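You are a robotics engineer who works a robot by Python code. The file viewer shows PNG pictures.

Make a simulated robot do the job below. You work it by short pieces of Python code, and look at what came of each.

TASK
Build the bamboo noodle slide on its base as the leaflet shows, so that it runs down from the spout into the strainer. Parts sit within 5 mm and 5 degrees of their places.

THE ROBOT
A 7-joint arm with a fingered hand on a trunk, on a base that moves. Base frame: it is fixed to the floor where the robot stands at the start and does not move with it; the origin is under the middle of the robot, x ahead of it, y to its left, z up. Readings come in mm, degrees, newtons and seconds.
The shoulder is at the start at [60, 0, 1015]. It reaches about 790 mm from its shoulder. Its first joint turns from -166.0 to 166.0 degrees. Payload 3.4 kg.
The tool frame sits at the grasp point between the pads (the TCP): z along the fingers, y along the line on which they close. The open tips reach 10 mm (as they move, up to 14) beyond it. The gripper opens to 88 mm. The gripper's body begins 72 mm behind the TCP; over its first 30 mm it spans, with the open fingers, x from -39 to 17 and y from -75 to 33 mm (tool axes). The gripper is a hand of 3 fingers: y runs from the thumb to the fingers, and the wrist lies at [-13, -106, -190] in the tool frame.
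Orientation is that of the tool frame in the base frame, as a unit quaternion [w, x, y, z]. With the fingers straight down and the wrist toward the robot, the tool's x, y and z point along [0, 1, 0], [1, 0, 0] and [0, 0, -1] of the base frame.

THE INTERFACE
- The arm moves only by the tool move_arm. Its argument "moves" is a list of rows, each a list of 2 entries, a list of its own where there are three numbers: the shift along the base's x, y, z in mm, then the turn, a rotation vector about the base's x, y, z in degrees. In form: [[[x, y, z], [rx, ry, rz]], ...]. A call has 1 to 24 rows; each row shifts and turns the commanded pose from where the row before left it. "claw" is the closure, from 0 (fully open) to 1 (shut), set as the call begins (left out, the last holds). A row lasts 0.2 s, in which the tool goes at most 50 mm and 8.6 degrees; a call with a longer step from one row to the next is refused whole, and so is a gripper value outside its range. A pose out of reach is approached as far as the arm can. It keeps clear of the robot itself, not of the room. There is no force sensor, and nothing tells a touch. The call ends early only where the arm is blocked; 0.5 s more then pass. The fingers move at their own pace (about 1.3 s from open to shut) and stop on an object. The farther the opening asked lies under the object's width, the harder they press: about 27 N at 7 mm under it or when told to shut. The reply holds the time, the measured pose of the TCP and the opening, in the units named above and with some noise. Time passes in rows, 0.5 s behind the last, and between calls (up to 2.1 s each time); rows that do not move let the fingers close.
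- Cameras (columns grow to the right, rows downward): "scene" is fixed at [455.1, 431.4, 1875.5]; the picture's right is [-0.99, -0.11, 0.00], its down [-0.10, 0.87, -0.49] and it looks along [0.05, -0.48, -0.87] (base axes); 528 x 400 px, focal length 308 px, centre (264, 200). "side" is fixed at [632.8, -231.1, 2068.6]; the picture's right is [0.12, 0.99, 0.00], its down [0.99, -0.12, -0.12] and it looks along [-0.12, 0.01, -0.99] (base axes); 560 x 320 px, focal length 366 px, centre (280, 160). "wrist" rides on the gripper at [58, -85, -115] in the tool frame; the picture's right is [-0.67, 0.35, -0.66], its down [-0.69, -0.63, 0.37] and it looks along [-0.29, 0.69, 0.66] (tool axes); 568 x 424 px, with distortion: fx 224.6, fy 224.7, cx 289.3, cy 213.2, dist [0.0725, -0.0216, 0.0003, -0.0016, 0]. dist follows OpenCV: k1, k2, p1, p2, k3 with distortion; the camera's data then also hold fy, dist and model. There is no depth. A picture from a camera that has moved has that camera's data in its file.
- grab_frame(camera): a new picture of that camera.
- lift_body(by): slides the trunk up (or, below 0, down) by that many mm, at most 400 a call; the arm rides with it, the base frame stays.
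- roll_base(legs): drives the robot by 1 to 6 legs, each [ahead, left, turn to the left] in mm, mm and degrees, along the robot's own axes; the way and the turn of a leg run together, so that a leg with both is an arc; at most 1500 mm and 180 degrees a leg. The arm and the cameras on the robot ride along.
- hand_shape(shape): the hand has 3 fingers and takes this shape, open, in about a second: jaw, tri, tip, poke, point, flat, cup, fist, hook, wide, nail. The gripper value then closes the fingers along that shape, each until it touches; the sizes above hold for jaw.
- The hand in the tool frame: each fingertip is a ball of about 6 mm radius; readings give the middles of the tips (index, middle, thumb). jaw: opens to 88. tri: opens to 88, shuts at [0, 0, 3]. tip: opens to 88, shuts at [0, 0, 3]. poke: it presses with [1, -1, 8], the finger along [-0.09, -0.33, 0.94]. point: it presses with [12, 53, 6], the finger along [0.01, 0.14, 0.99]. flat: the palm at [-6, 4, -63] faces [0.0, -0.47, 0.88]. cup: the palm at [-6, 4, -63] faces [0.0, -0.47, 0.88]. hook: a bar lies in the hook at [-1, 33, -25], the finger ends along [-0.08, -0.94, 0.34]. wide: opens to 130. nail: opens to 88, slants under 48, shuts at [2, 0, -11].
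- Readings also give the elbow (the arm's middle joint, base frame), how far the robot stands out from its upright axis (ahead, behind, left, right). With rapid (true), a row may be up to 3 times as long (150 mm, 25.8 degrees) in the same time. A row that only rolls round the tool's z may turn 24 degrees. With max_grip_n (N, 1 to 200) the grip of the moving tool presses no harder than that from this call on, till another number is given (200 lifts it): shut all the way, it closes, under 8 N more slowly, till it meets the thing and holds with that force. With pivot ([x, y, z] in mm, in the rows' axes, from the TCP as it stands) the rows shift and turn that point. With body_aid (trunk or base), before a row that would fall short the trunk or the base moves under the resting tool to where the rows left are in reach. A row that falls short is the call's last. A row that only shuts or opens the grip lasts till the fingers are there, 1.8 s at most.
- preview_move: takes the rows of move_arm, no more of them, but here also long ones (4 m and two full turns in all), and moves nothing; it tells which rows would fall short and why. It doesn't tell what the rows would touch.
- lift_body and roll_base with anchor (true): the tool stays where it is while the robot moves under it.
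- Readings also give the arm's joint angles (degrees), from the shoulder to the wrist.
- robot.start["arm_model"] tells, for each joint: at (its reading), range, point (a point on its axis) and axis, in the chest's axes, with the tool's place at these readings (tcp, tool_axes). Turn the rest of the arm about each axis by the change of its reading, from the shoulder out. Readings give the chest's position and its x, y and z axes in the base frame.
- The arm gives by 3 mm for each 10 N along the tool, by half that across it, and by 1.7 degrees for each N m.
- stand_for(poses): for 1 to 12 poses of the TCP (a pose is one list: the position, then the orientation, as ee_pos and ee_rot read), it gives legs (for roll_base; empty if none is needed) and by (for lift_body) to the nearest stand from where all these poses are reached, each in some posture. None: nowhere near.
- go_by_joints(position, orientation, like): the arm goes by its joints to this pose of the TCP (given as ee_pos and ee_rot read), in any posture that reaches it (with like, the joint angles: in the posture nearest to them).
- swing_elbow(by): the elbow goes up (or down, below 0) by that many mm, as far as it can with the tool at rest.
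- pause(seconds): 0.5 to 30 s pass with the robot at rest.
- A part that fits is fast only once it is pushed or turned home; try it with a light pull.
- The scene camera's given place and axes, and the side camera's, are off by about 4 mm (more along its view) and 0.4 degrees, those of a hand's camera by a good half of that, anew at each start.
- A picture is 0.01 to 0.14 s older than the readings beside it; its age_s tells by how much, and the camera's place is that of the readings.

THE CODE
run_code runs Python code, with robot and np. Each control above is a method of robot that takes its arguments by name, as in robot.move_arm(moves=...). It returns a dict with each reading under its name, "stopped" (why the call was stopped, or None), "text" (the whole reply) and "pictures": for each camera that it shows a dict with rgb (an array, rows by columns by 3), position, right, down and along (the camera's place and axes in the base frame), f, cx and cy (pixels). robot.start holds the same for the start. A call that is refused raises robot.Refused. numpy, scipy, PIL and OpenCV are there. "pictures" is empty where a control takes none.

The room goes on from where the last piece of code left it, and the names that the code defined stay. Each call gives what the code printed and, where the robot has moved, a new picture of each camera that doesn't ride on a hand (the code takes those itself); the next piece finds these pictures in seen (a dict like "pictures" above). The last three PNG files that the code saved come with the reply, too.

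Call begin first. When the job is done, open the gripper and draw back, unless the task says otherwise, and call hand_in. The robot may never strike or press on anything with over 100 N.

Request:
begin()

```text
The code runs in /workdir/runs/start0.
t: 0.0
ee_pos: [72.9, -254.3, 1077.4]
ee_rot: [0.001, 0.707, 0.708, 0.0]
grip_width: 87.4
shape: jaw
fingertips: [[6.2, 48.8, 2.4], [-8.9, 50.6, 3.2], [0.0, -50.2, 1.0]]
joint angles: [54.2, -20.8, -43.7, 111.6, 22.6, 87.8, -97.1]
elbow: [0.7, 41.7, 1266.8]
trunk travel left (down, up): [-488.0, 102.0]
robot x, y, heading: [-1.4, 0.5, -0.1]
stands out: [245.0, 245.0, 240.0, 307.0]
chest position: [-2.8, -0.0, 1014.1]
chest axes: [[1.0, 0.0, 0.0011], [0.0, 1.0, -0.0003], [-0.0011, 0.0003, 1.0]]
at 0 s; pictures: scene, side
```

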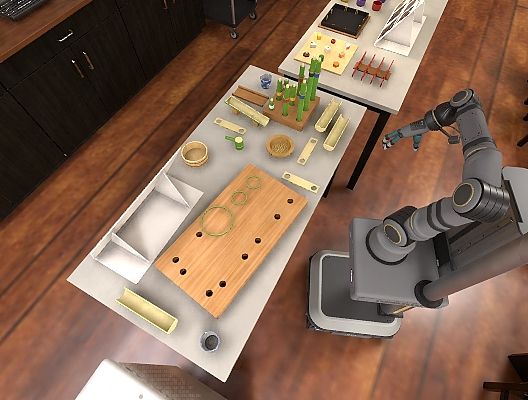

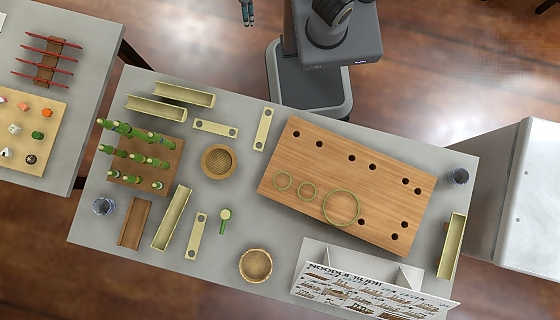

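```python
import cv2, numpy as np
from PIL import Image
print(robot.start.keys())
for k,v in robot.start.items():
    if k!='pictures': print(k, v)
for k,p in robot.start['pictures'].items():
    print(k,{a:(b if a!='rgb' else b.shape) for a,b in p.items()})
def save(img,name,s=1):
    im=Image.fromarray(img)
    if s!=1: im=im.resize((int(im.width*s),int(im.height*s)),Image.LANCZOS)
    im.save(name)
save(robot.start['pictures']['scene']['rgb'],'a.png',3)
save(robot.start['pictures']['side']['rgb'],'b.png',3)
w=robot.grab_frame(camera='wrist')
print(w.keys())
p=w['pictures']['wrist']
print({a:(b if a!='rgb' else b.shape) for a,b in p.items()})
save(p['rgb'],'c.png',2)
```

```text
dict_keys(['stopped', 'text', 't', 'ee_pos', 'ee_rot', 'grip_width', 'shape', 'fingertips', 'joint angles', 'elbow', 'trunk travel left (down, up)', 'robot x, y, heading', 'stands out', 'chest position', 'chest axes', 'pictures', 'arm_model'])
stopped None
text t: 0.0
ee_pos: [72.9, -254.3, 1077.4]
ee_rot: [0.001, 0.707, 0.708, 0.0]
grip_width: 87.4
shape: jaw
fingertips: [[6.2, 48.8, 2.4], [-8.9, 50.6, 3.2], [0.0, -50.2, 1.0]]
joint angles: [54.2, -20.8, -43.7, 111.6, 22.6, 87.8, -97.1]
elbow: [0.7, 41.7, 1266.8]
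trunk travel left (down, up): [-488.0, 102.0]
robot x, y, heading: [-1.4, 0.5, -0.1]
stands out: [245.0, 245.0, 240.0, 307.0]
chest position: [-2.8, -0.0, 1014.1]
chest axes: [[1.0, 0.0, 0.0011], [0.0, 1.0, -0.0003], [-0.0011, 0.0003, 1.0]]
t 0.0
ee_pos [72.9, -254.3, 1077.4]
ee_rot [0.001, 0.707, 0.708, 0.0]
grip_width 87.4
shape jaw
fingertips [[6.2, 48.8, 2.4], [-8.9, 50.6, 3.2], [0.0, -50.2, 1.0]]
joint angles [54.2, -20.8, -43.7, 111.6, 22.6, 87.8, -97.1]
elbow [0.7, 41.7, 1266.8]
trunk travel left (down, up) [-488.0, 102.0]
robot x, y, heading [-1.4, 0.5, -0.1]
stands out [245.0, 245.0, 240.0, 307.0]
chest position [-2.8, -0.0, 1014.1]
chest axes [[1.0, 0.0, 0.0011], [0.0, 1.0, -0.0003], [-0.0011, 0.0003, 1.0]]
arm_model {'at': [54.18, -20.83, -43.67, 111.64, 22.62, 87.78, -97.14], 'range': [[-164.0, 164.0], [-84.0, 118.0], [-147.0, 147.0], [2.0, 147.0], [-164.0, 164.0], [-115.0, 115.0], [-172.0, 172.0]], 'point': [[60.9, -0.2, -153.2], [61.1, -0.3, 0.3], [44.9, 22.2, 73.3], [1.6, 42.1, 252.5], [-14.6, -59.3, 275.0], [-30.7, -268.7, 252.7], [11.4, -268.7, 196.7]], 'axis': [[-0.0011, 0.0003, -1.0], [0.8108, 0.5853, -0.0007], [-0.2071, 0.288, 0.935], [0.9645, -0.1001, 0.2444], [-0.076, -0.9915, -0.1059], [0.793, -0.1245, 0.5963], [0.601, 0.0001, -0.7992]], 'slides': [False, False, False, False, False, False, False], 'tcp': [75.0, -256.0, 62.8], 'tool_axes': [[0.0001, 1.0, 0.0002], [1.0, -0.0001, -0.001], [-0.001, 0.0002, -1.0]]}
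scene {'position': array([ 455.1,  431.4, 1875.5]), 'right': array([-0.994 , -0.1092,  0.    ]), 'down': array([-0.0954,  0.8685, -0.4864]), 'along': array([ 0.0531, -0.4835, -0.8737]), 'f': 307.9, 'cx': 264.0, 'cy': 200.0, 'age_s': 0.1, 'rgb': (400, 528, 3)}
wrist {'position': array([ -13.2, -196.1, 1193.4]), 'right': array([ 0.3475, -0.6706,  0.6554]), 'down': array([-0.6292, -0.685 , -0.3672]), 'along': array([ 0.6952, -0.2848, -0.66  ]), 'f': 224.6, 'cx': 289.3, 'cy': 213.2, 'fy': 224.7, 'dist': array([ 0.0725, -0.0216,  0.0003, -0.0016,  0.    ]), 'model': 'radial', 'age_s': 0.043, 'rgb': (424, 568, 3)}
side {'position': array([ 632.8, -231.1, 2068.6]), 'right': array([0.1226, 0.9925, 0.    ]), 'down': array([ 0.9855, -0.1217, -0.1183]), 'along': array([-0.1174,  0.0145, -0.993 ]), 'f': 366.2, 'cx': 280.0, 'cy': 160.0, 'age_s': 0.106, 'rgb': (320, 560, 3)}
dict_keys(['stopped', 'text', 'taken', 'pictures'])
{'position': array([ -13.2, -196.1, 1193.4]), 'right': array([ 0.3475, -0.6706,  0.6554]), 'down': array([-0.6292, -0.685 , -0.3672]), 'along': array([ 0.6952, -0.2848, -0.66  ]), 'f': 224.6, 'cx': 289.3, 'cy': 213.2, 'fy': 224.7, 'dist': array([ 0.0725, -0.0216,  0.0003, -0.0016,  0.    ]), 'model': 'radial', 'age_s': 0.043, 'rgb': (424, 568, 3)}
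at 0 s; pictures: a.png, b.png, c.png
```

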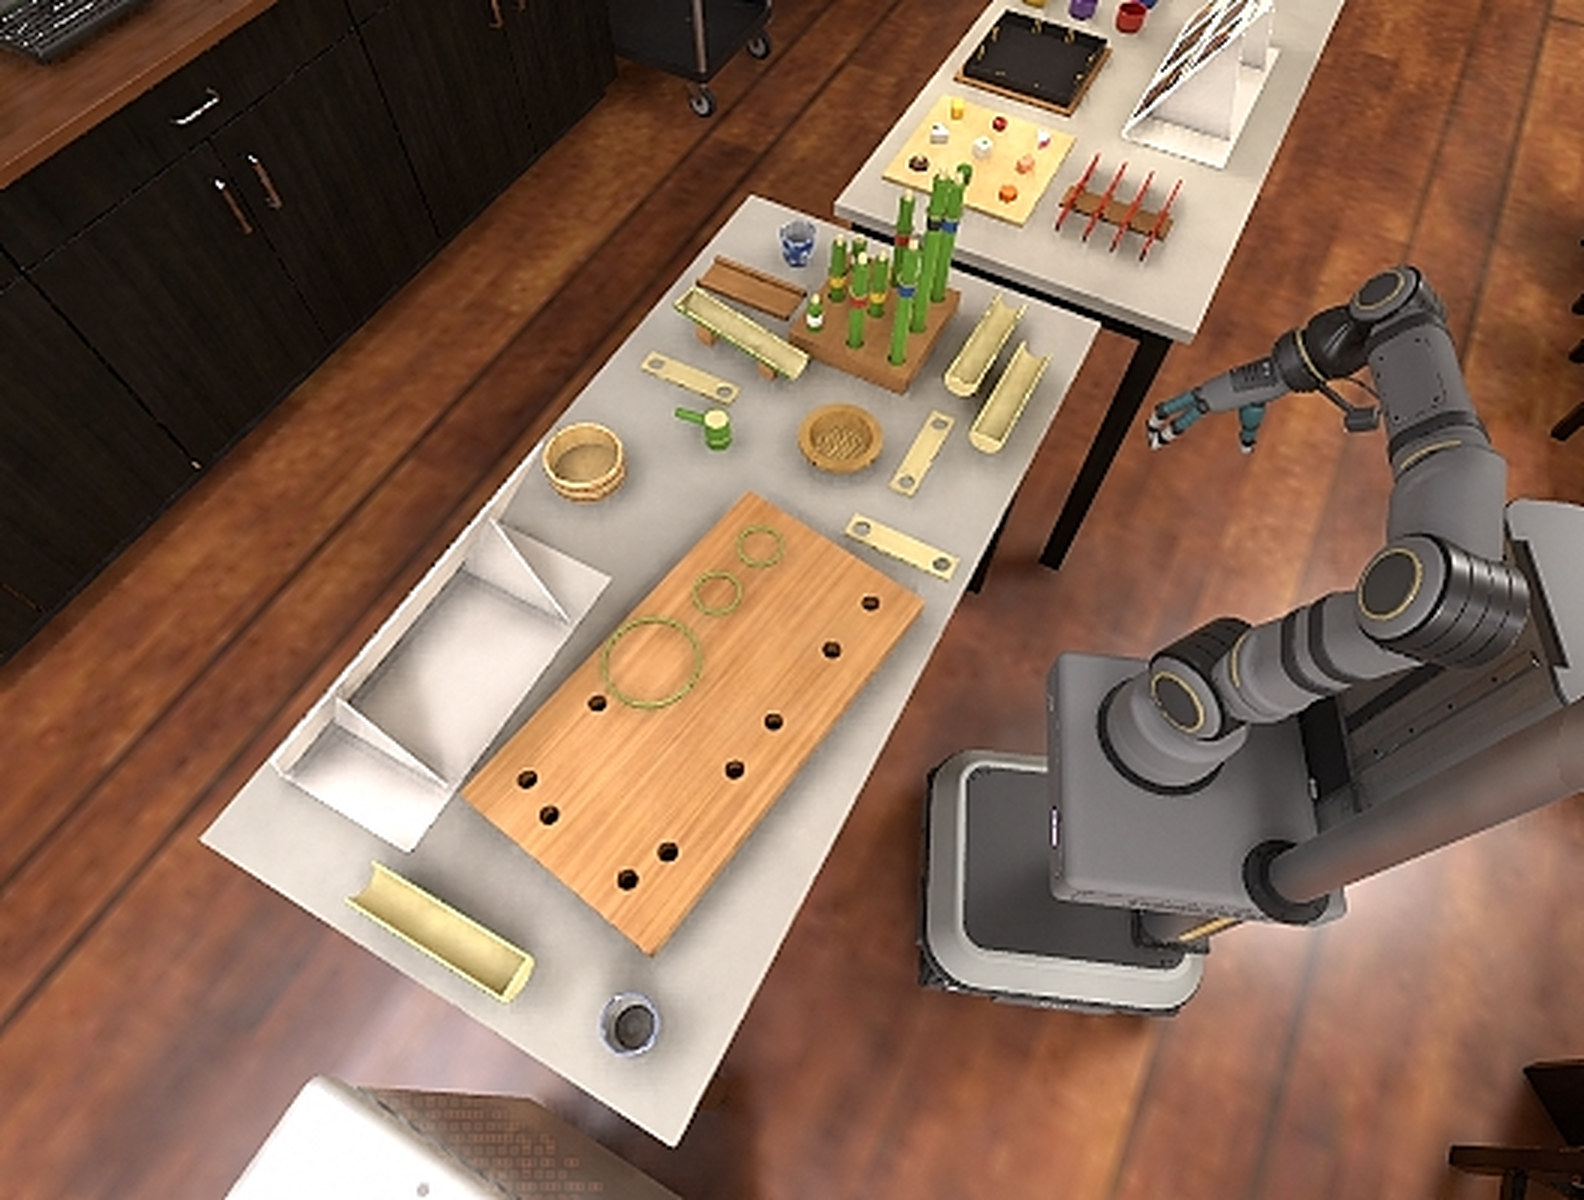

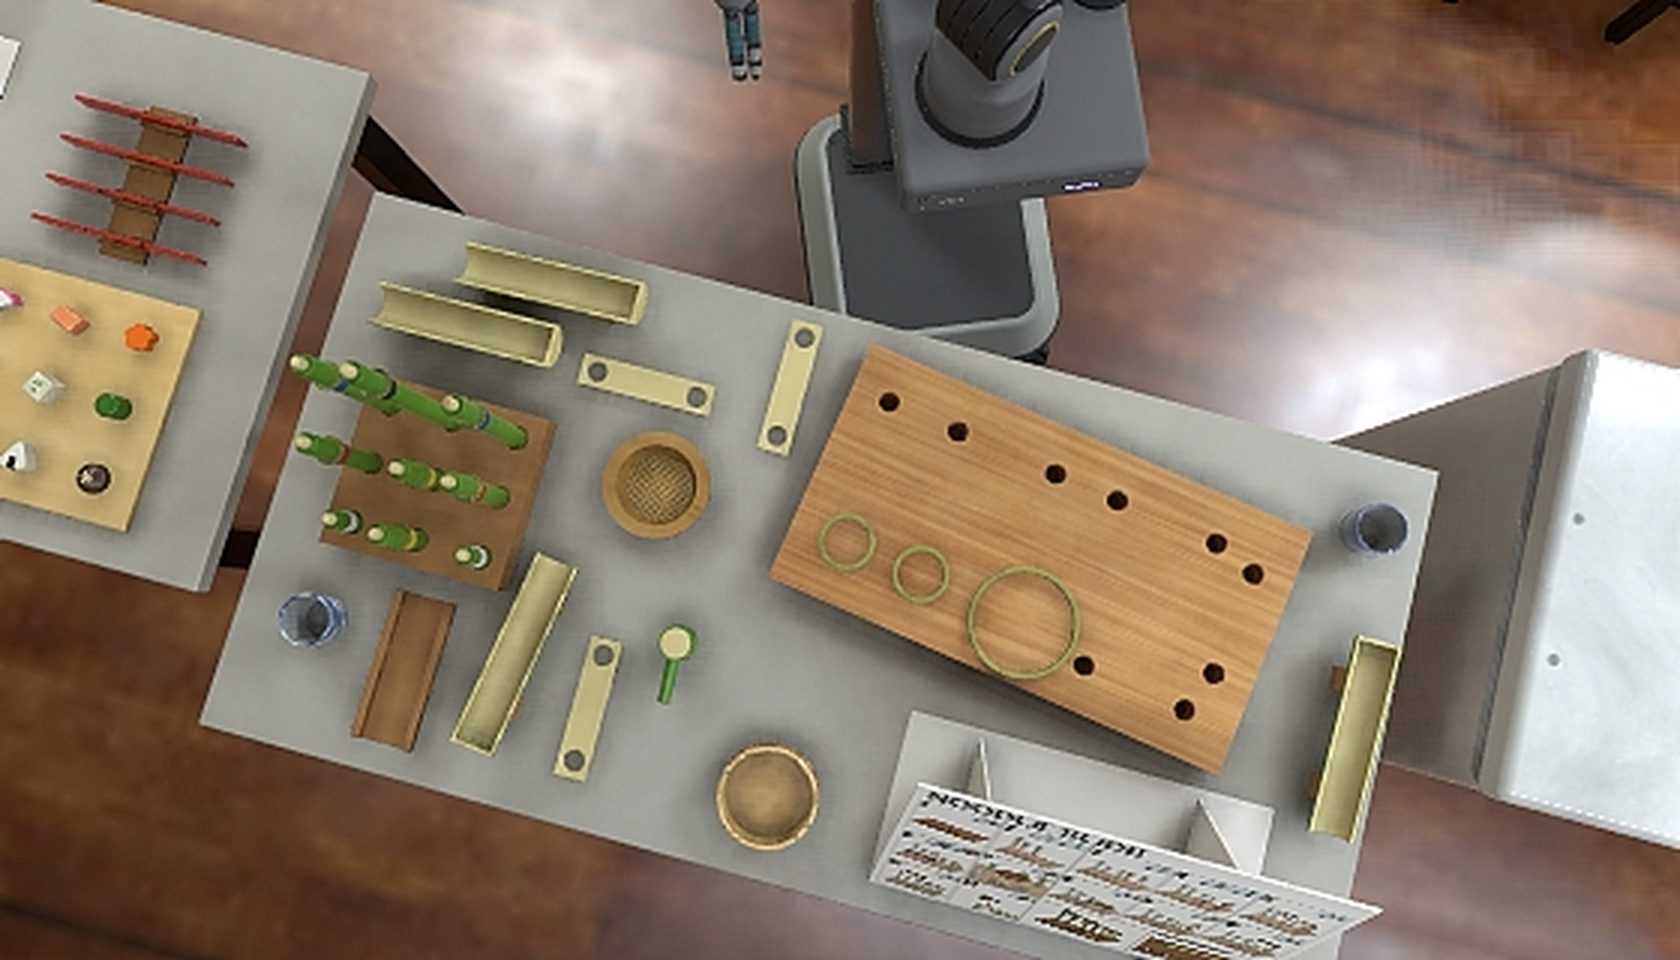

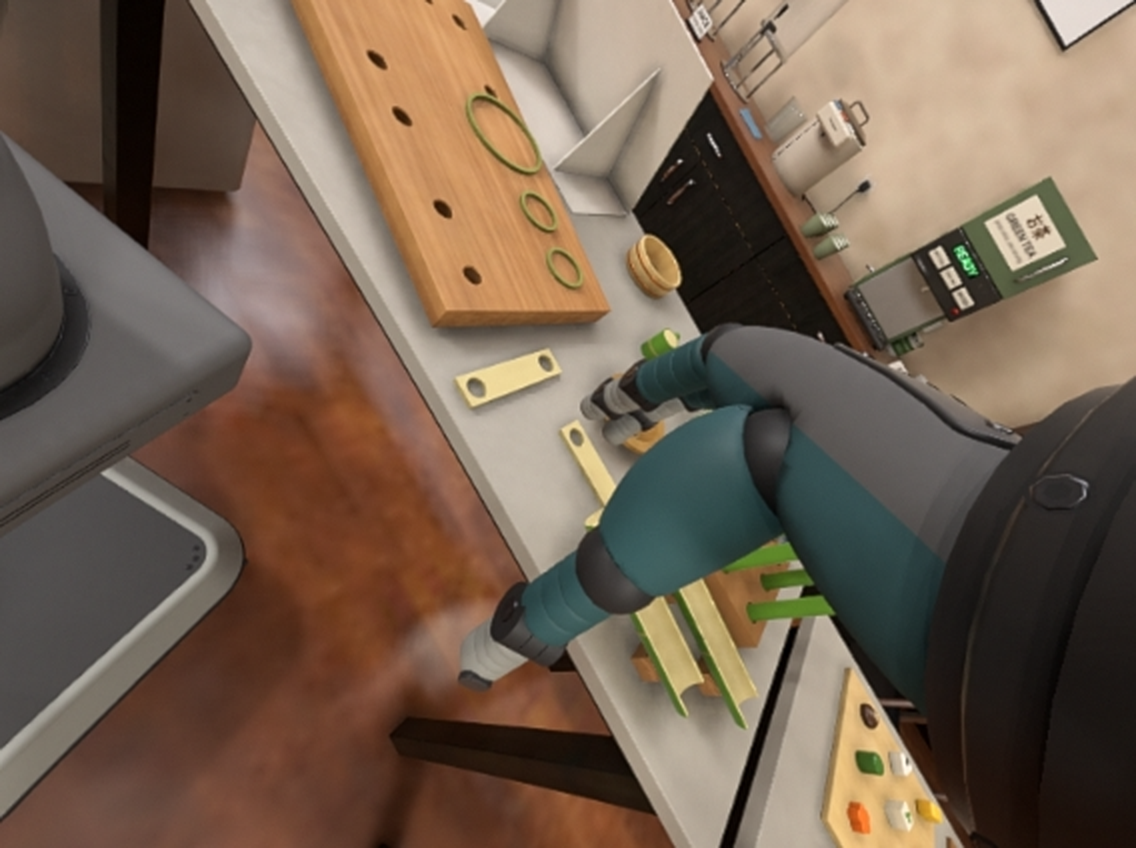

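```python
from scipy.spatial.transform import Rotation as Rot
np.set_printoptions(precision=1,suppress=True,linewidth=160)
S0=robot.start['pictures']
def ray(p,u,v):
    if 'dist' in p:
        K=np.array([[p['f'],0,p['cx']],[0,p['fy'],p['cy']],[0,0,1]])
        xy=cv2.undistortPointsIter(np.array([[[u,v]]],float),K,np.array(p['dist']),None,None,(3,50,1e-9))[0,0]
    else: xy=[(u-p['cx'])/p['f'],(v-p['cy'])/p['f']]
    d=xy[0]*p['right']+xy[1]*p['down']+p['along']
    return np.array(p['position'],float),d/np.linalg.norm(d)
def onz(p,u,v,z):
    o,d=ray(p,u,v); return o+d*(z-o[2])/d[2]
def proj(p,X):
    X=np.atleast_2d(np.array(X,float))-p['position']
    x=X@p['right']/(X@p['along']); y=X@p['down']/(X@p['along'])
    if 'dist' in p:
        k1,k2,p1,p2,k3=p['dist']; r2=x*x+y*y; g=1+k1*r2+k2*r2*r2+k3*r2**3
        x,y=x*g+2*p1*x*y+p2*(r2+2*x*x), y*g+p1*(r2+2*y*y)+2*p2*x*y
    return np.stack([x*p['f']+p['cx'],y*p.get('fy',p['f'])+p['cy']],1).squeeze()
def tri(obs):
    A=np.zeros((3,3));b=np.zeros(3);R=[]
    for p,u,v in obs:
        o,d=ray(p,u,v);M=np.eye(3)-np.outer(d,d);A+=M;b+=M@o;R.append((o,M))
    X=np.linalg.solve(A,b)
    return X,np.array([np.linalg.norm(M@(X-o)) for o,M in R])
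sc,sd=S0['scene'],S0['side']
def t3(a,b): return tri([(sc,a[0]/3-.33,a[1]/3-.33),(sd,b[0]/3-.33,b[1]/3-.33)])
for n,a,b in [('table near left',(675,1146),(1438,471)),('table near right',(1100,323),(375,195)),('table far right',(752,195),(201,722)),
 ('board nl',(651,953),(1312,534)),('board nr',(922,596),(871,345)),('board fr',(750,491),(770,574)),('board fl',(461,795),(1217,773)),
 ('h1',(870,602),(889,401)),('h2',(831,650),(958,432)),('h3',(773,721),(1055,474)),('h4',(734,769),(1117,500)),('h5',(668,851),(1216,543)),('h6',(627,879),(1253,573)),
 ('h7',(548,815),(1214,673)),('h8',(527,779),(1184,709)),('h9',(597,703),(1083,665)),('leaf base',(611,578),(912,712)),('leaf base2',(412,851),(1273,808)),
 ('spout',(716,420),(676,641)),('tub',(583,455),(767,797))]:
    print(n,*t3(a,b))
```

```text
table near left [562.6 468.8 821.1] [5.2 5.2]
table near right [  82.5 -720.1  807.5] [7.3 7.3]
table far right [ 672.9 -956.6  813. ] [6.6 6.6]
board nl [615.3 299.1 851.9] [3.8 3.8]
board nr [ 348.2 -159.4  857.7] [7.5 7.5]
board fr [ 588.1 -302.2  849.6] [6.5 6.5]
board fl [860.1 154.5 848.8] [5.5 5.5]
h1 [ 412.9 -146.9  851.4] [7.5 7.5]
h2 [456.6 -74.5 850. ] [6.9 6.9]
h3 [516.8  26.7 850.7] [6.7 6.7]
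h4 [554.2  90.8 852.2] [6.7 6.7]
h5 [614.1 192.1 852.8] [5.8 5.8]
h6 [652.2 227.  854.5] [6.3 6.3]
h7 [754.3 167.2 853.3] [6.2 6.2]
h8 [788.5 128.8 852.5] [6.1 6.1]
h9 [728.8  27.  850.6] [6.5 6.5]
leaf base [ 758.4 -164.1  816.9] [5.6 5.6]
leaf base2 [908.4 217.3 823.1] [4.3 4.3]
spout [ 649.4 -411.   860.9] [7.6 7.6]
tub [ 825.2 -332.4  856.1] [6.3 6.3]
at 0 s; pictures: none, as the robot has not moved
```

```python
def f3(p,u,v,z): return onz(p,u/3-.33,v/3-.33,z)
print('box top',t3((318,1078),(1490,790)))
print('box floor',f3(sd,1335,440,0), f3(sc,680,1200,0))
for z in (700,800,900): print(z,f3(sd,1590,350,z),f3(sd,1490,790,z),f3(sc,318,1078,z),f3(sc,225,1198,z))
print('cabinet floor',f3(sc,0,665,0),f3(sc,615,85,0),f3(sc,300,385,0))
print('cart',f3(sc,700,115,0),f3(sc,760,58,0))
print('chair',f3(sc,1450,1165,0),f3(sc,1555,435,0),f3(sd,1610,40,0))
print('leaf top', f3(sd,919,785,1100),f3(sd,1382,910,1100))
save(sd['rgb'][230:320,280:470],'a.png',8)
help(robot.move_arm)
print([a for a in dir(robot) if not a.startswith('_')])
```

```text
box top (array([916.8, 447.6, 848.2]), array([8.4, 8.4]))
box floor [425.6 742.6   0. ] [633.  578.2   0. ]
700 [421.2 755.5 700. ] [942.5 524.5 700. ] [993.2 453.5 700. ] [1051.4  574.8  700. ]
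800 [436.7 683.4 800. ] [919.9 469.3 800. ] [947.5 451.6 800. ] [1000.7  562.6  800. ]
900 [452.2 611.3 900. ] [897.2 414.1 900. ] [901.7 449.7 900. ] [949.9 550.4 900. ]
cabinet floor [2314.9 -249.8    0. ] [ 1383.3 -2520.9     0. ] [ 1950.4 -1119.2     0. ]
cart [ 1072.5 -2390.3     0. ] [  916.8 -2728.      0. ]
chair [-685.8  382.     0. ] [-1333.3 -1309.      0. ] [-301.8 1427.5    0. ]
leaf top [ 787.7 -182.7 1100. ] [ 938.3  193.7 1100. ]
Help on function call in module __main__:

call(**given)

['Refused', 'start']
at 0 s; pictures: a.png
```

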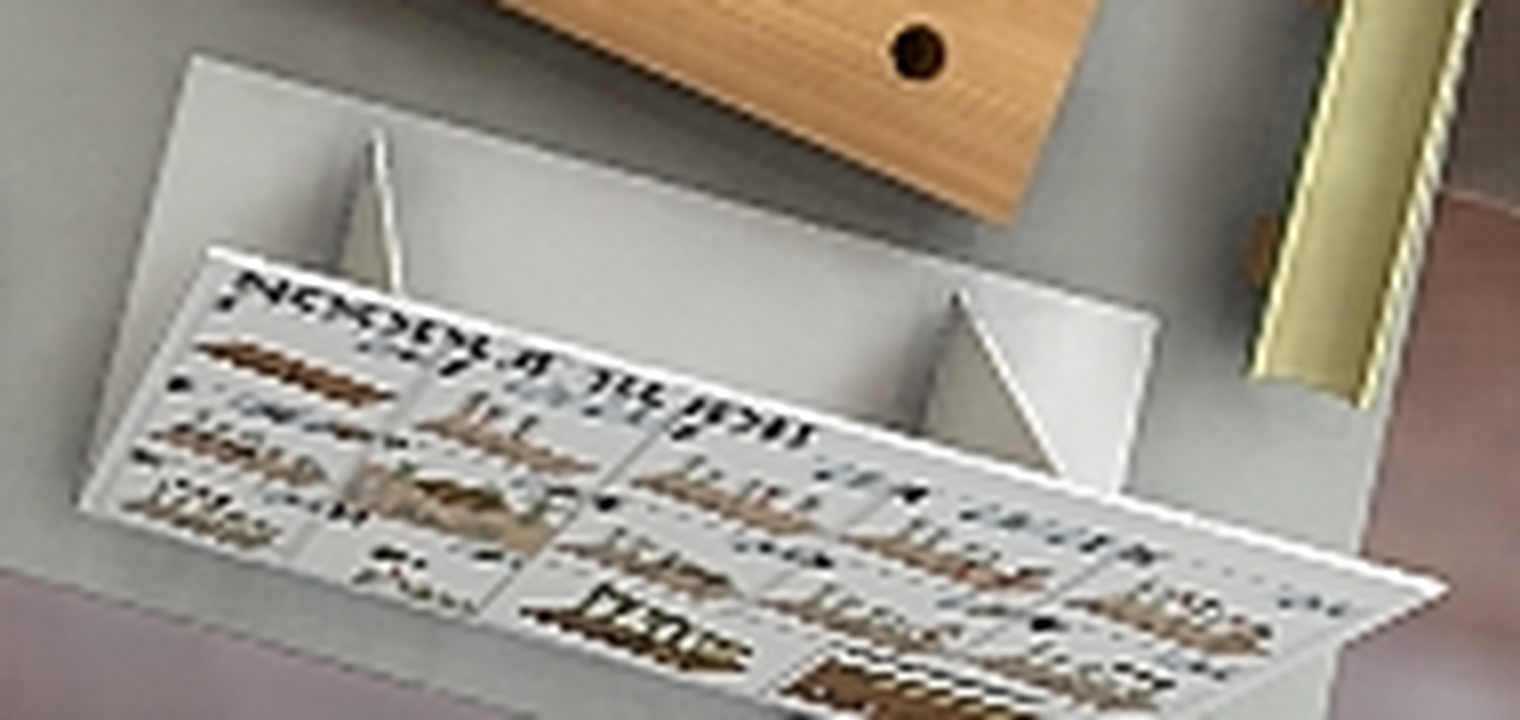

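```python
ST={'r':robot.start}
def q2R(q): return Rot.from_quat([q[1],q[2],q[3],q[0]])
def R2q(R): x,y,z,w=R.as_quat(); return [float(w),float(x),float(y),float(z)]
def upd(r):
    ST['r']=r
    if r.get('stopped'): print('STOPPED:',r['stopped'])
    return r
def pos(): return np.array(ST['r']['ee_pos'],float)
def rot(): return q2R(ST['r']['ee_rot'])
R0=Rot.from_matrix(np.array([[0,1,0],[1,0,0],[0,0,-1]]).T)
def Rz(a): return Rot.from_euler('z',a,degrees=True)
def rows_to(P,R=None,step=40,astep=7,p0=None,r0=None):
    p0=pos() if p0 is None else p0; r0=rot() if r0 is None else r0
    d=np.array(P,float)-p0
    rv=np.zeros(3) if R is None else (R*r0.inv()).as_rotvec(degrees=True)
    n=int(max(1,np.ceil(np.linalg.norm(d)/step),np.ceil(np.linalg.norm(rv)/astep)))
    return [[(d/n).tolist(),(rv/n).tolist()]]*n
def do_rows(rows,**kw):
    r=None
    for i in range(0,len(rows),24):
        r=upd(robot.move_arm(moves=rows[i:i+24],**kw))
        if r.get('stopped'): break
    return r
def goto(P,R=None,step=40,astep=7,**kw):
    return do_rows(rows_to(P,R,step,astep),**kw)
def status():
    r=ST['r']; print('t',r['t'],'pos',r['ee_pos'],'rot',r['ee_rot'],'w',r['grip_width'],'j',r['joint angles'],'elbow',r['elbow'],'base',r['robot x, y, heading'],'trunk',r['trunk travel left (down, up)'])
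def grab(c='wrist'): return robot.grab_frame(camera=c)['pictures'][c]
rows=rows_to([200,-150,1350],Rz(70)*R0)
print(robot.preview_move(moves=rows)['text'])
```

```text
would fall short: row 6, 7, 8, 9, 10 (row 6: the arm would meet the robot's body; short by 19.0 mm and 4.0 degrees; no clear posture reaches the last pose from here; with body_aid the robot looks for a place from which the rows are in reach)
fingertips at the last pose, as now bent (base frame): [[213.0, -104.0, 1348.0], [226.0, -108.0, 1347.0], [184.0, -199.0, 1349.0]]
at 0 s; pictures: scene, side
```

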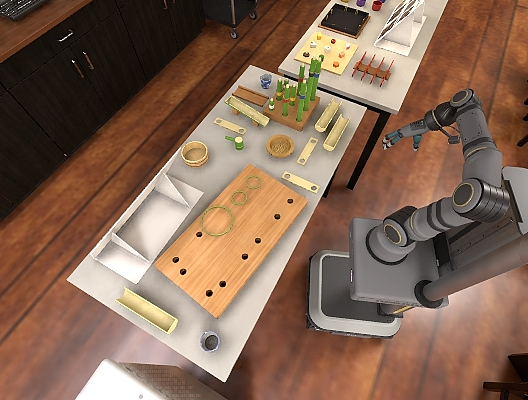

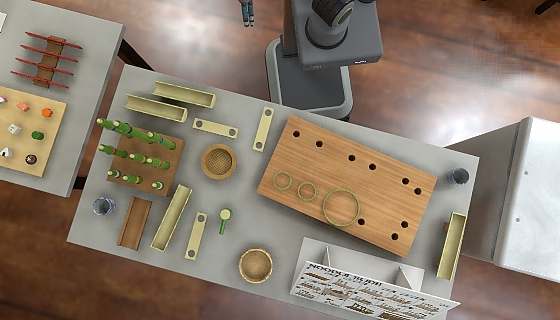

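```python
AM=robot.start['arm_model']
AT=np.array(AM['at']);PT=np.array(AM['point']);AX=np.array(AM['axis']);AX/=np.linalg.norm(AX,axis=1)[:,None];RNG=np.array(AM['range'])
TCP0=np.array(AM['tcp']);TA0=np.array(AM['tool_axes']).T
def fk(q,allp=False):
    R=np.eye(3);t=np.zeros(3);pts=[]
    for i in range(7):
        pts.append(R@PT[i]+t)
        Ri=Rot.from_rotvec(AX[i]*np.radians(q[i]-AT[i])).as_matrix()
        t=t+R@(PT[i]-Ri@PT[i]);R=R@Ri
    if allp: return R@TCP0+t,R@TA0,np.array(pts)
    return R@TCP0+t,R@TA0
print(fk(np.zeros(7),True))
for P,a in [([350,-150,1250],0),([400,0,1250],60),([400,100,1250],90)]:
    print(robot.preview_move(moves=rows_to(P,Rz(a)*R0))['text'])
```

```text
(array([ 91.5,  12.3, 786.5]), array([[ 0. , -0.8,  0.6],
       [ 1. , -0. , -0. ],
       [ 0. ,  0.6,  0.8]]), array([[  60.9,   -0.2, -153.2],
       [  61.1,   -0.3,    0.3],
       [  61.2,   -0.3,   78.4],
       [  95.6,   -0.3,  260.6],
       [  61.5,   -0.3,  360. ],
       [  61.6,   -0.3,  571.2],
       [  61.7,   -0.4,  641.3]]))
every row is in reach
fingertips at the last pose, as now bent (base frame): [[400.0, -146.0, 1248.0], [401.0, -160.0, 1247.0], [301.0, -151.0, 1249.0]]
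every row is in reach
fingertips at the last pose, as now bent (base frame): [[422.0, 44.0, 1248.0], [434.0, 37.0, 1247.0], [376.0, -45.0, 1249.0]]
every row is in reach
fingertips at the last pose, as now bent (base frame): [[396.0, 148.0, 1248.0], [410.0, 149.0, 1247.0], [401.0, 49.0, 1249.0]]
at 0 s; pictures: scene, side
```

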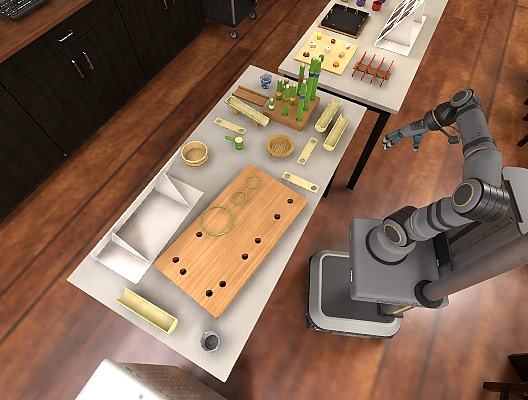

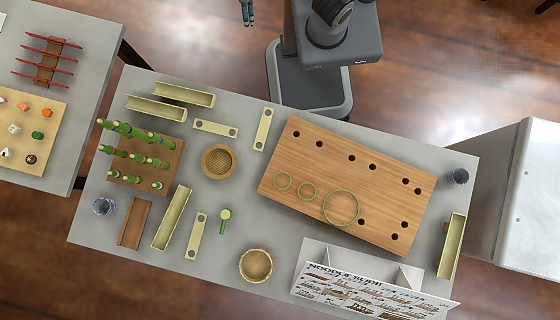

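```python
def vcam(p,along,up=(0,0,1),f=400,W=1200,H=900):
    a=np.array(along,float);a/=np.linalg.norm(a);r=np.cross(a,up);r/=np.linalg.norm(r);d=np.cross(a,r)
    uu,vv=np.meshgrid(np.arange(W),np.arange(H))
    D=((uu-W/2)/f)[...,None]*r+((vv-H/2)/f)[...,None]*d+a
    img=sample(p,p['position']+D*1000)
    return dict(rgb=img,position=p['position'],right=r,down=d,along=a,f=f,cx=W/2,cy=H/2)
def sample(p,X,interp=cv2.INTER_CUBIC):
    sh=X.shape[:2];Xf=X.reshape(-1,3)
    uv=proj(p,Xf);Y=Xf-p['position'];zz=Y@p['along']
    bad=(zz<=1e-3)|(np.hypot(Y@p['right'],Y@p['down'])>1.75*zz)
    uv[bad]=-100
    uv=uv.reshape(*sh,2).astype(np.float32)
    return cv2.remap(p['rgb'],uv[...,0],uv[...,1],interp)
goto([350,-150,1250],R0); goto([400,100,1250],Rz(90)*R0); status()
L=[grab()]
goto([300,250,1250],Rz(130)*R0); status()
L.append(grab())
for i,p in enumerate(L):
    a=p['along'].copy()
    save(vcam(p,a)['rgb'],f'l{i}.png')
```

```text
t 6.3 pos [400.1, 98.6, 1250.7] rot [0.0, 0.002, 1.0, -0.003] w 87.5 j [13.5, 15.4, 19.0, 45.5, 34.4, 112.2, -69.7] elbow [161.2, -10.6, 1255.9] base [-1.4, 0.5, -0.1] trunk [-488.0, 102.0]
t 8.2 pos [299.2, 252.2, 1248.0] rot [0.001, -0.34, 0.94, 0.0] w 87.5 j [0.5, 24.3, 57.5, 41.0, 17.2, 115.2, -68.2] elbow [186.3, 27.5, 1241.4] base [-1.4, 0.5, -0.1] trunk [-488.0, 102.0]
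at 8 s; pictures: scene, side, l0.png, l1.png
```

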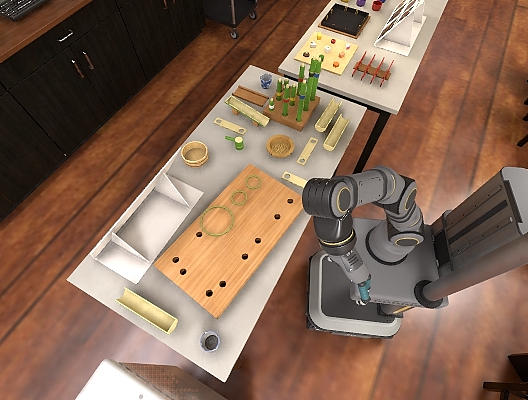

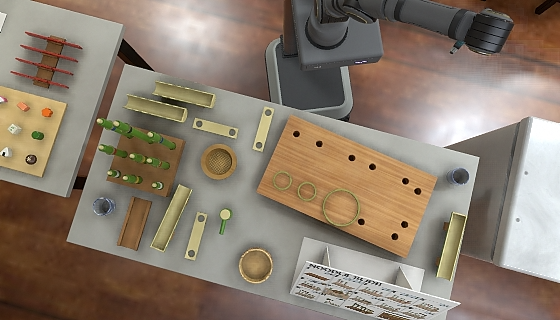

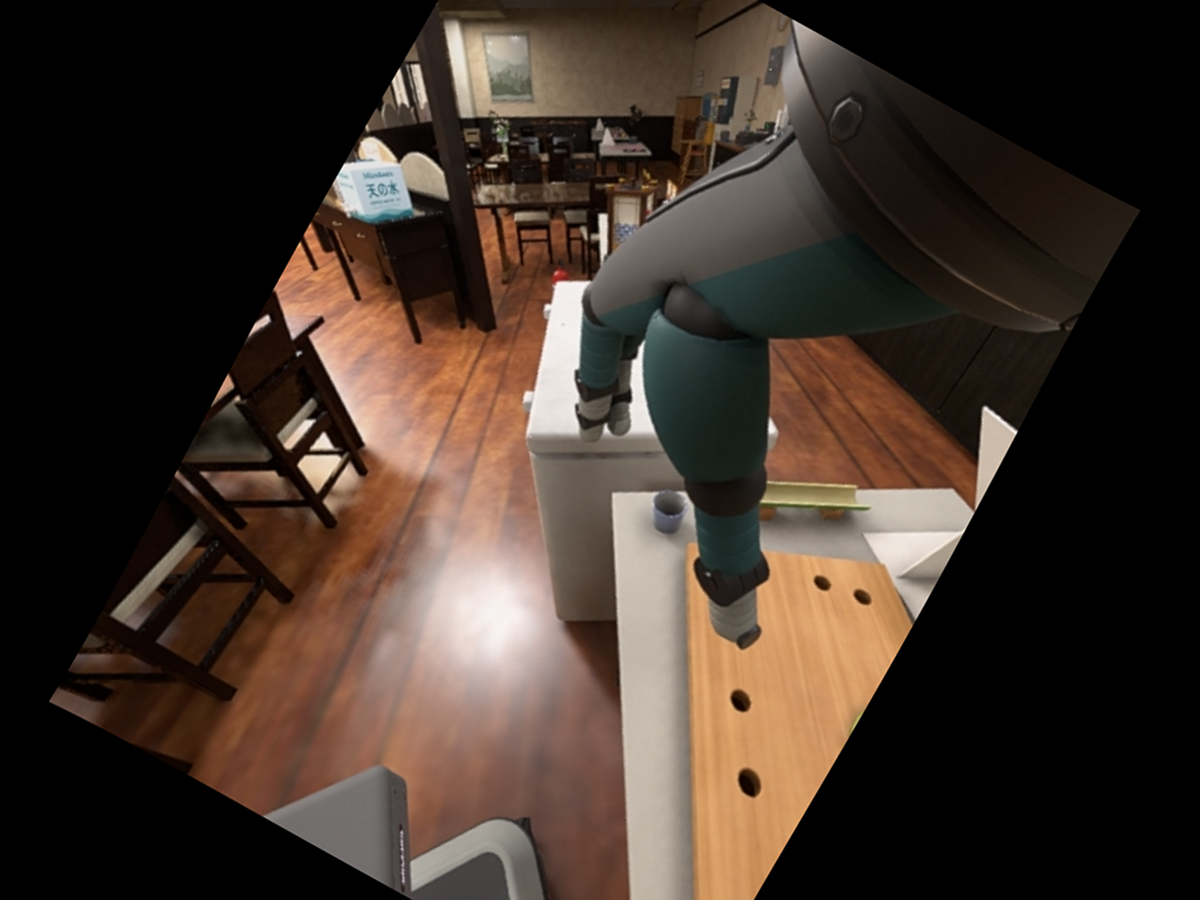

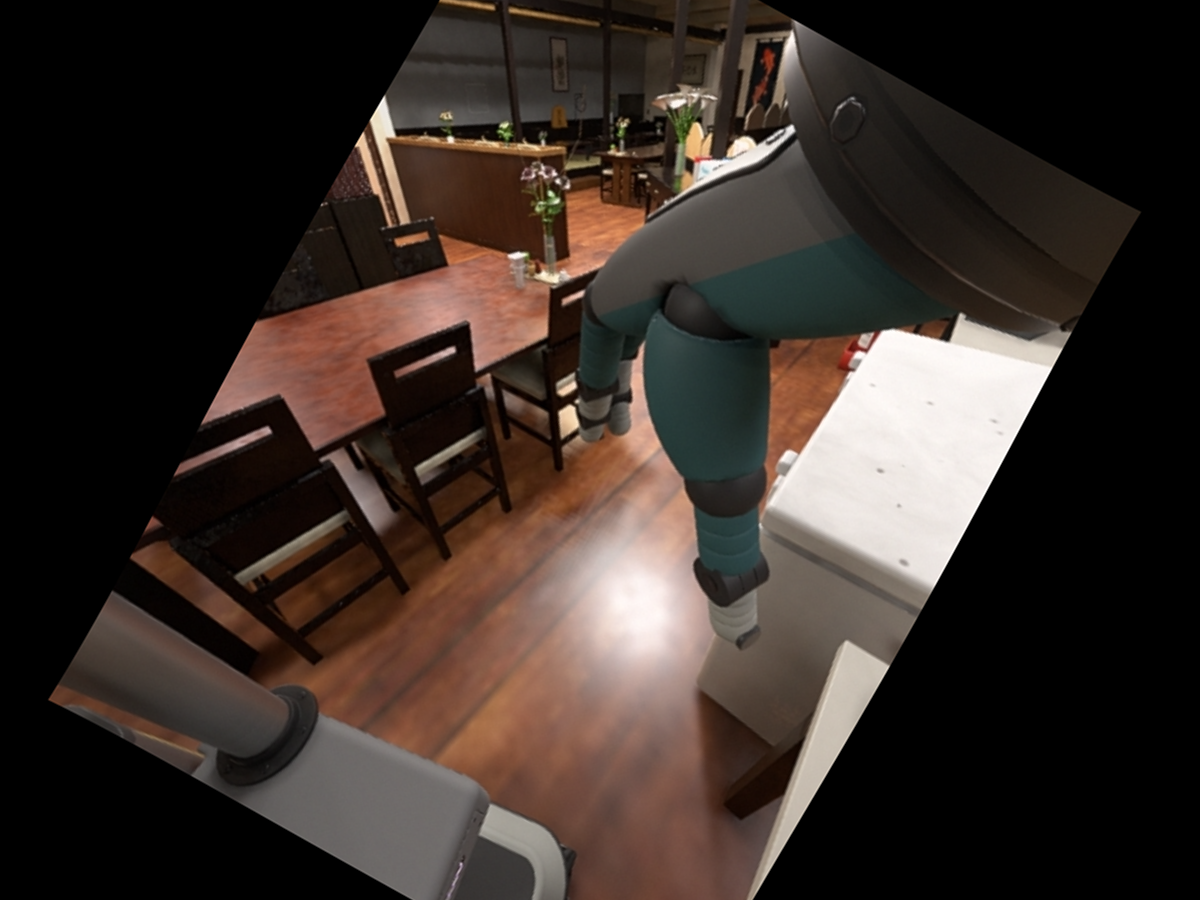

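```python
TH=-22.0
en=np.array([np.cos(np.radians(TH)),np.sin(np.radians(TH)),0]); el=np.array([-en[1],en[0],0])
def T(n,l,z=0): return n*en+l*el+np.array([0,0,z])
def toT(X): X=np.array(X); return np.array([X@en,X@el,X[2]])
def floormap(p,nr=(-1500,2500),lr=(-1500,4000),res=5,z=0,grid=500):
    # picture: up = +n, left = +l
    ns=np.arange(nr[1],nr[0],-res);ls=np.arange(lr[1],lr[0],-res)
    LL,NN=np.meshgrid(ls,ns)
    X=NN[...,None]*en+LL[...,None]*el+np.array([0,0,z])
    img=np.ascontiguousarray(sample(p,X))
    if grid:
      for n in range(int(np.ceil(nr[0]/grid)*grid),nr[1],grid):
        y=int((nr[1]-n)/res);cv2.line(img,(0,y),(img.shape[1],y),(0,255,255),1);cv2.putText(img,str(n),(2,y-2),0,.45,(0,255,0),1)
      for l in range(int(np.ceil(lr[0]/grid)*grid),lr[1],grid):
        x=int((lr[1]-l)/res);cv2.line(img,(x,0),(x,img.shape[0]),(0,255,255),1);cv2.putText(img,str(l),(x+2,12),0,.45,(0,255,0),1)
    return img
goto([400,100,1250],Rz(90)*R0)
goto([400,100,1250],Rz(35)*R0); status()
L.append(grab())
save(floormap(L[0]),'l0.png');save(floormap(L[2]),'l1.png');save(vcam(L[2],L[2]['along'])['rgb'],'l2.png')
```

```text
t 12.2 pos [401.0, 98.6, 1249.1] rot [0.0, 0.46, 0.888, 0.002] w 87.5 j [48.5, -12.2, 41.5, 73.3, 31.5, 85.6, -34.6] elbow [58.5, 39.0, 1272.9] base [-1.4, 0.5, -0.1] trunk [-488.0, 102.0]
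at 12 s; pictures: scene, side, l0.png, l1.png, l2.png
```

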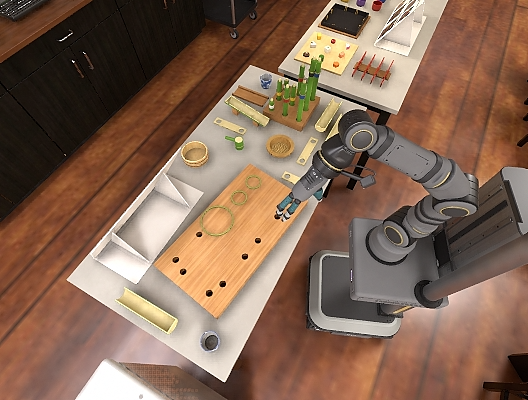

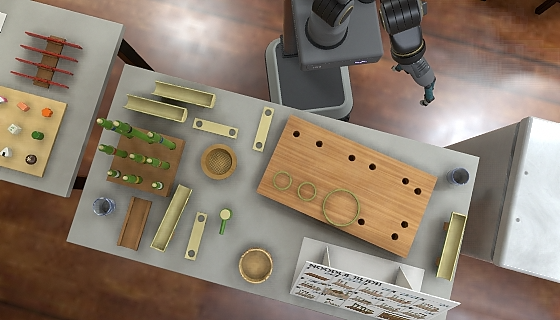

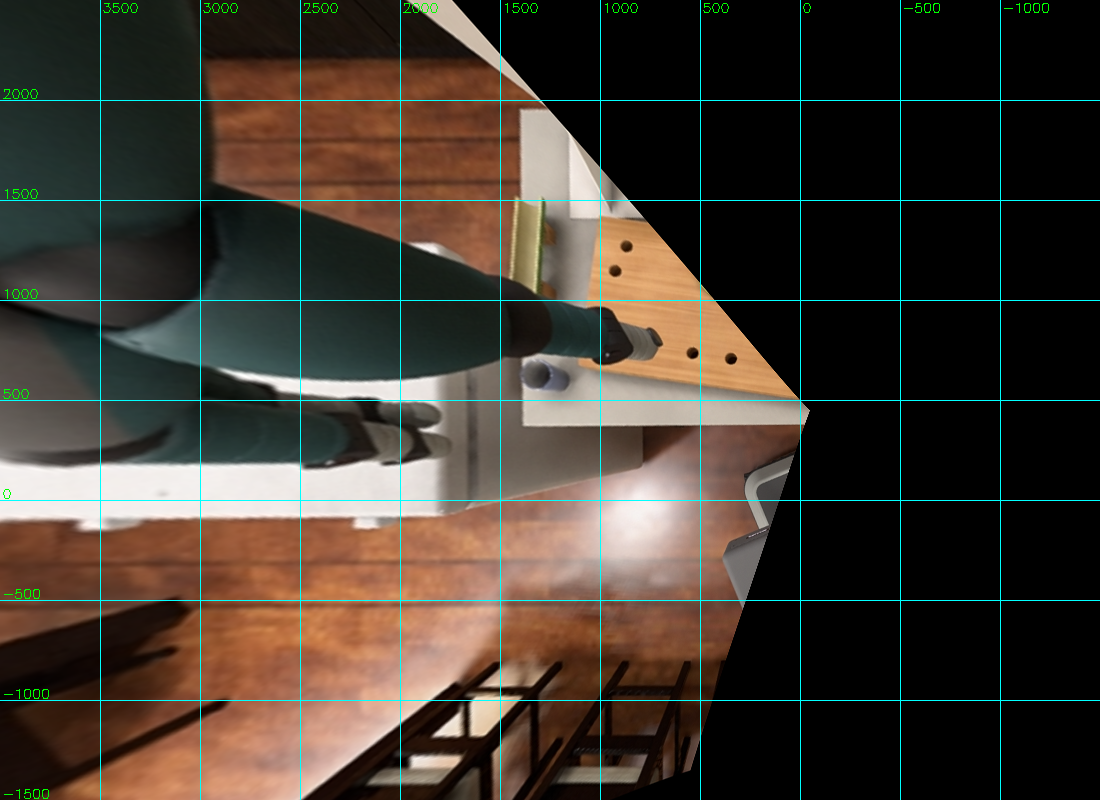

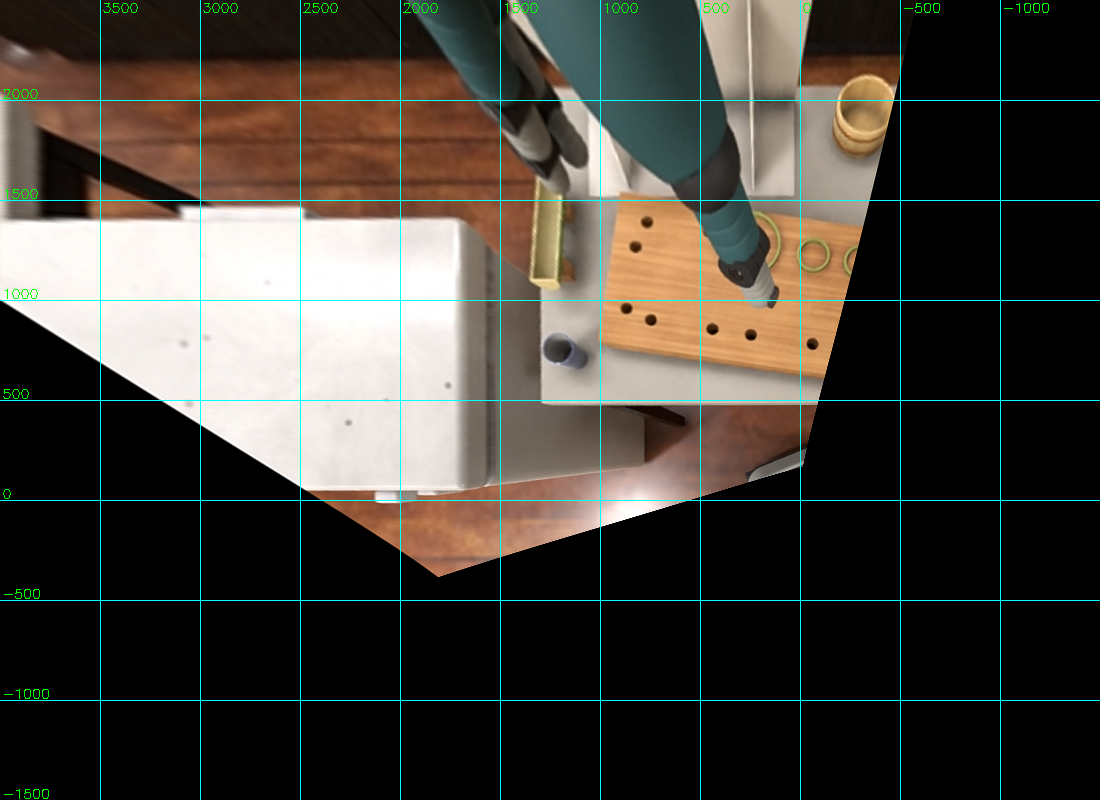

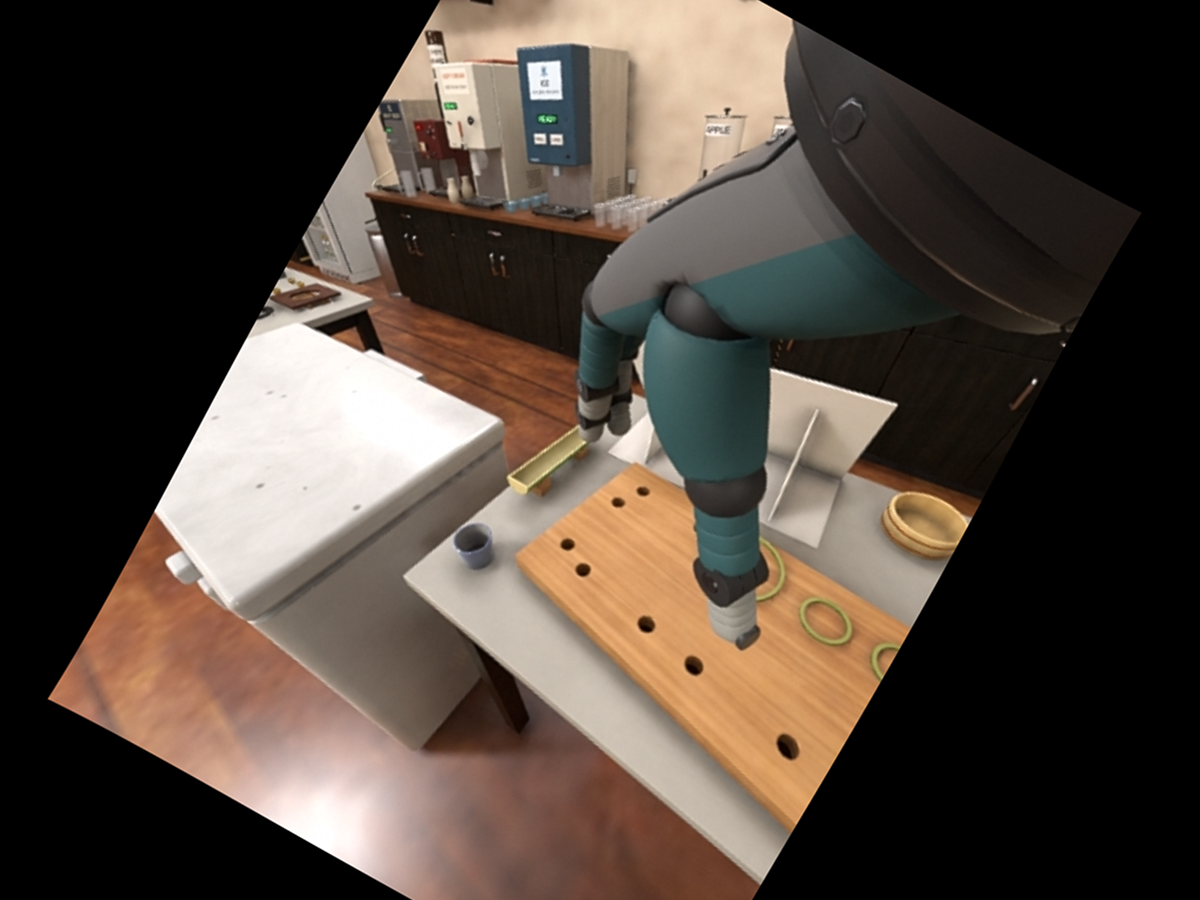

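```python
goto([350,-200,1280],Rz(-30)*R0)
rows=rows_to([200,-380,1300],Rz(-100)*R0)
print(robot.preview_move(moves=rows)['text'])
do_rows(rows); status()
L.append(grab())
save(floormap(L[-1],lr=(-4500,1000)),'l1.png');save(vcam(L[-1],L[-1]['along'])['rgb'],'l2.png')
save(floormap(S0['scene'],lr=(-4500,1000)),'l0.png')
```

```text
every row is in reach
fingertips at the last pose, as now bent (base frame): [[197.0, -428.0, 1297.0], [183.0, -427.0, 1296.0], [209.0, -330.0, 1298.0]]
t 17.3 pos [201.3, -380.6, 1300.1] rot [0.0, 0.996, -0.087, -0.001] w 87.5 j [69.9, 16.4, 15.7, 31.6, -29.9, 102.0, 29.7] elbow [106.4, -95.2, 1253.7] base [-1.4, 0.5, -0.1] trunk [-488.0, 102.0]
at 17 s; pictures: scene, side, l1.png, l2.png, l0.png
```

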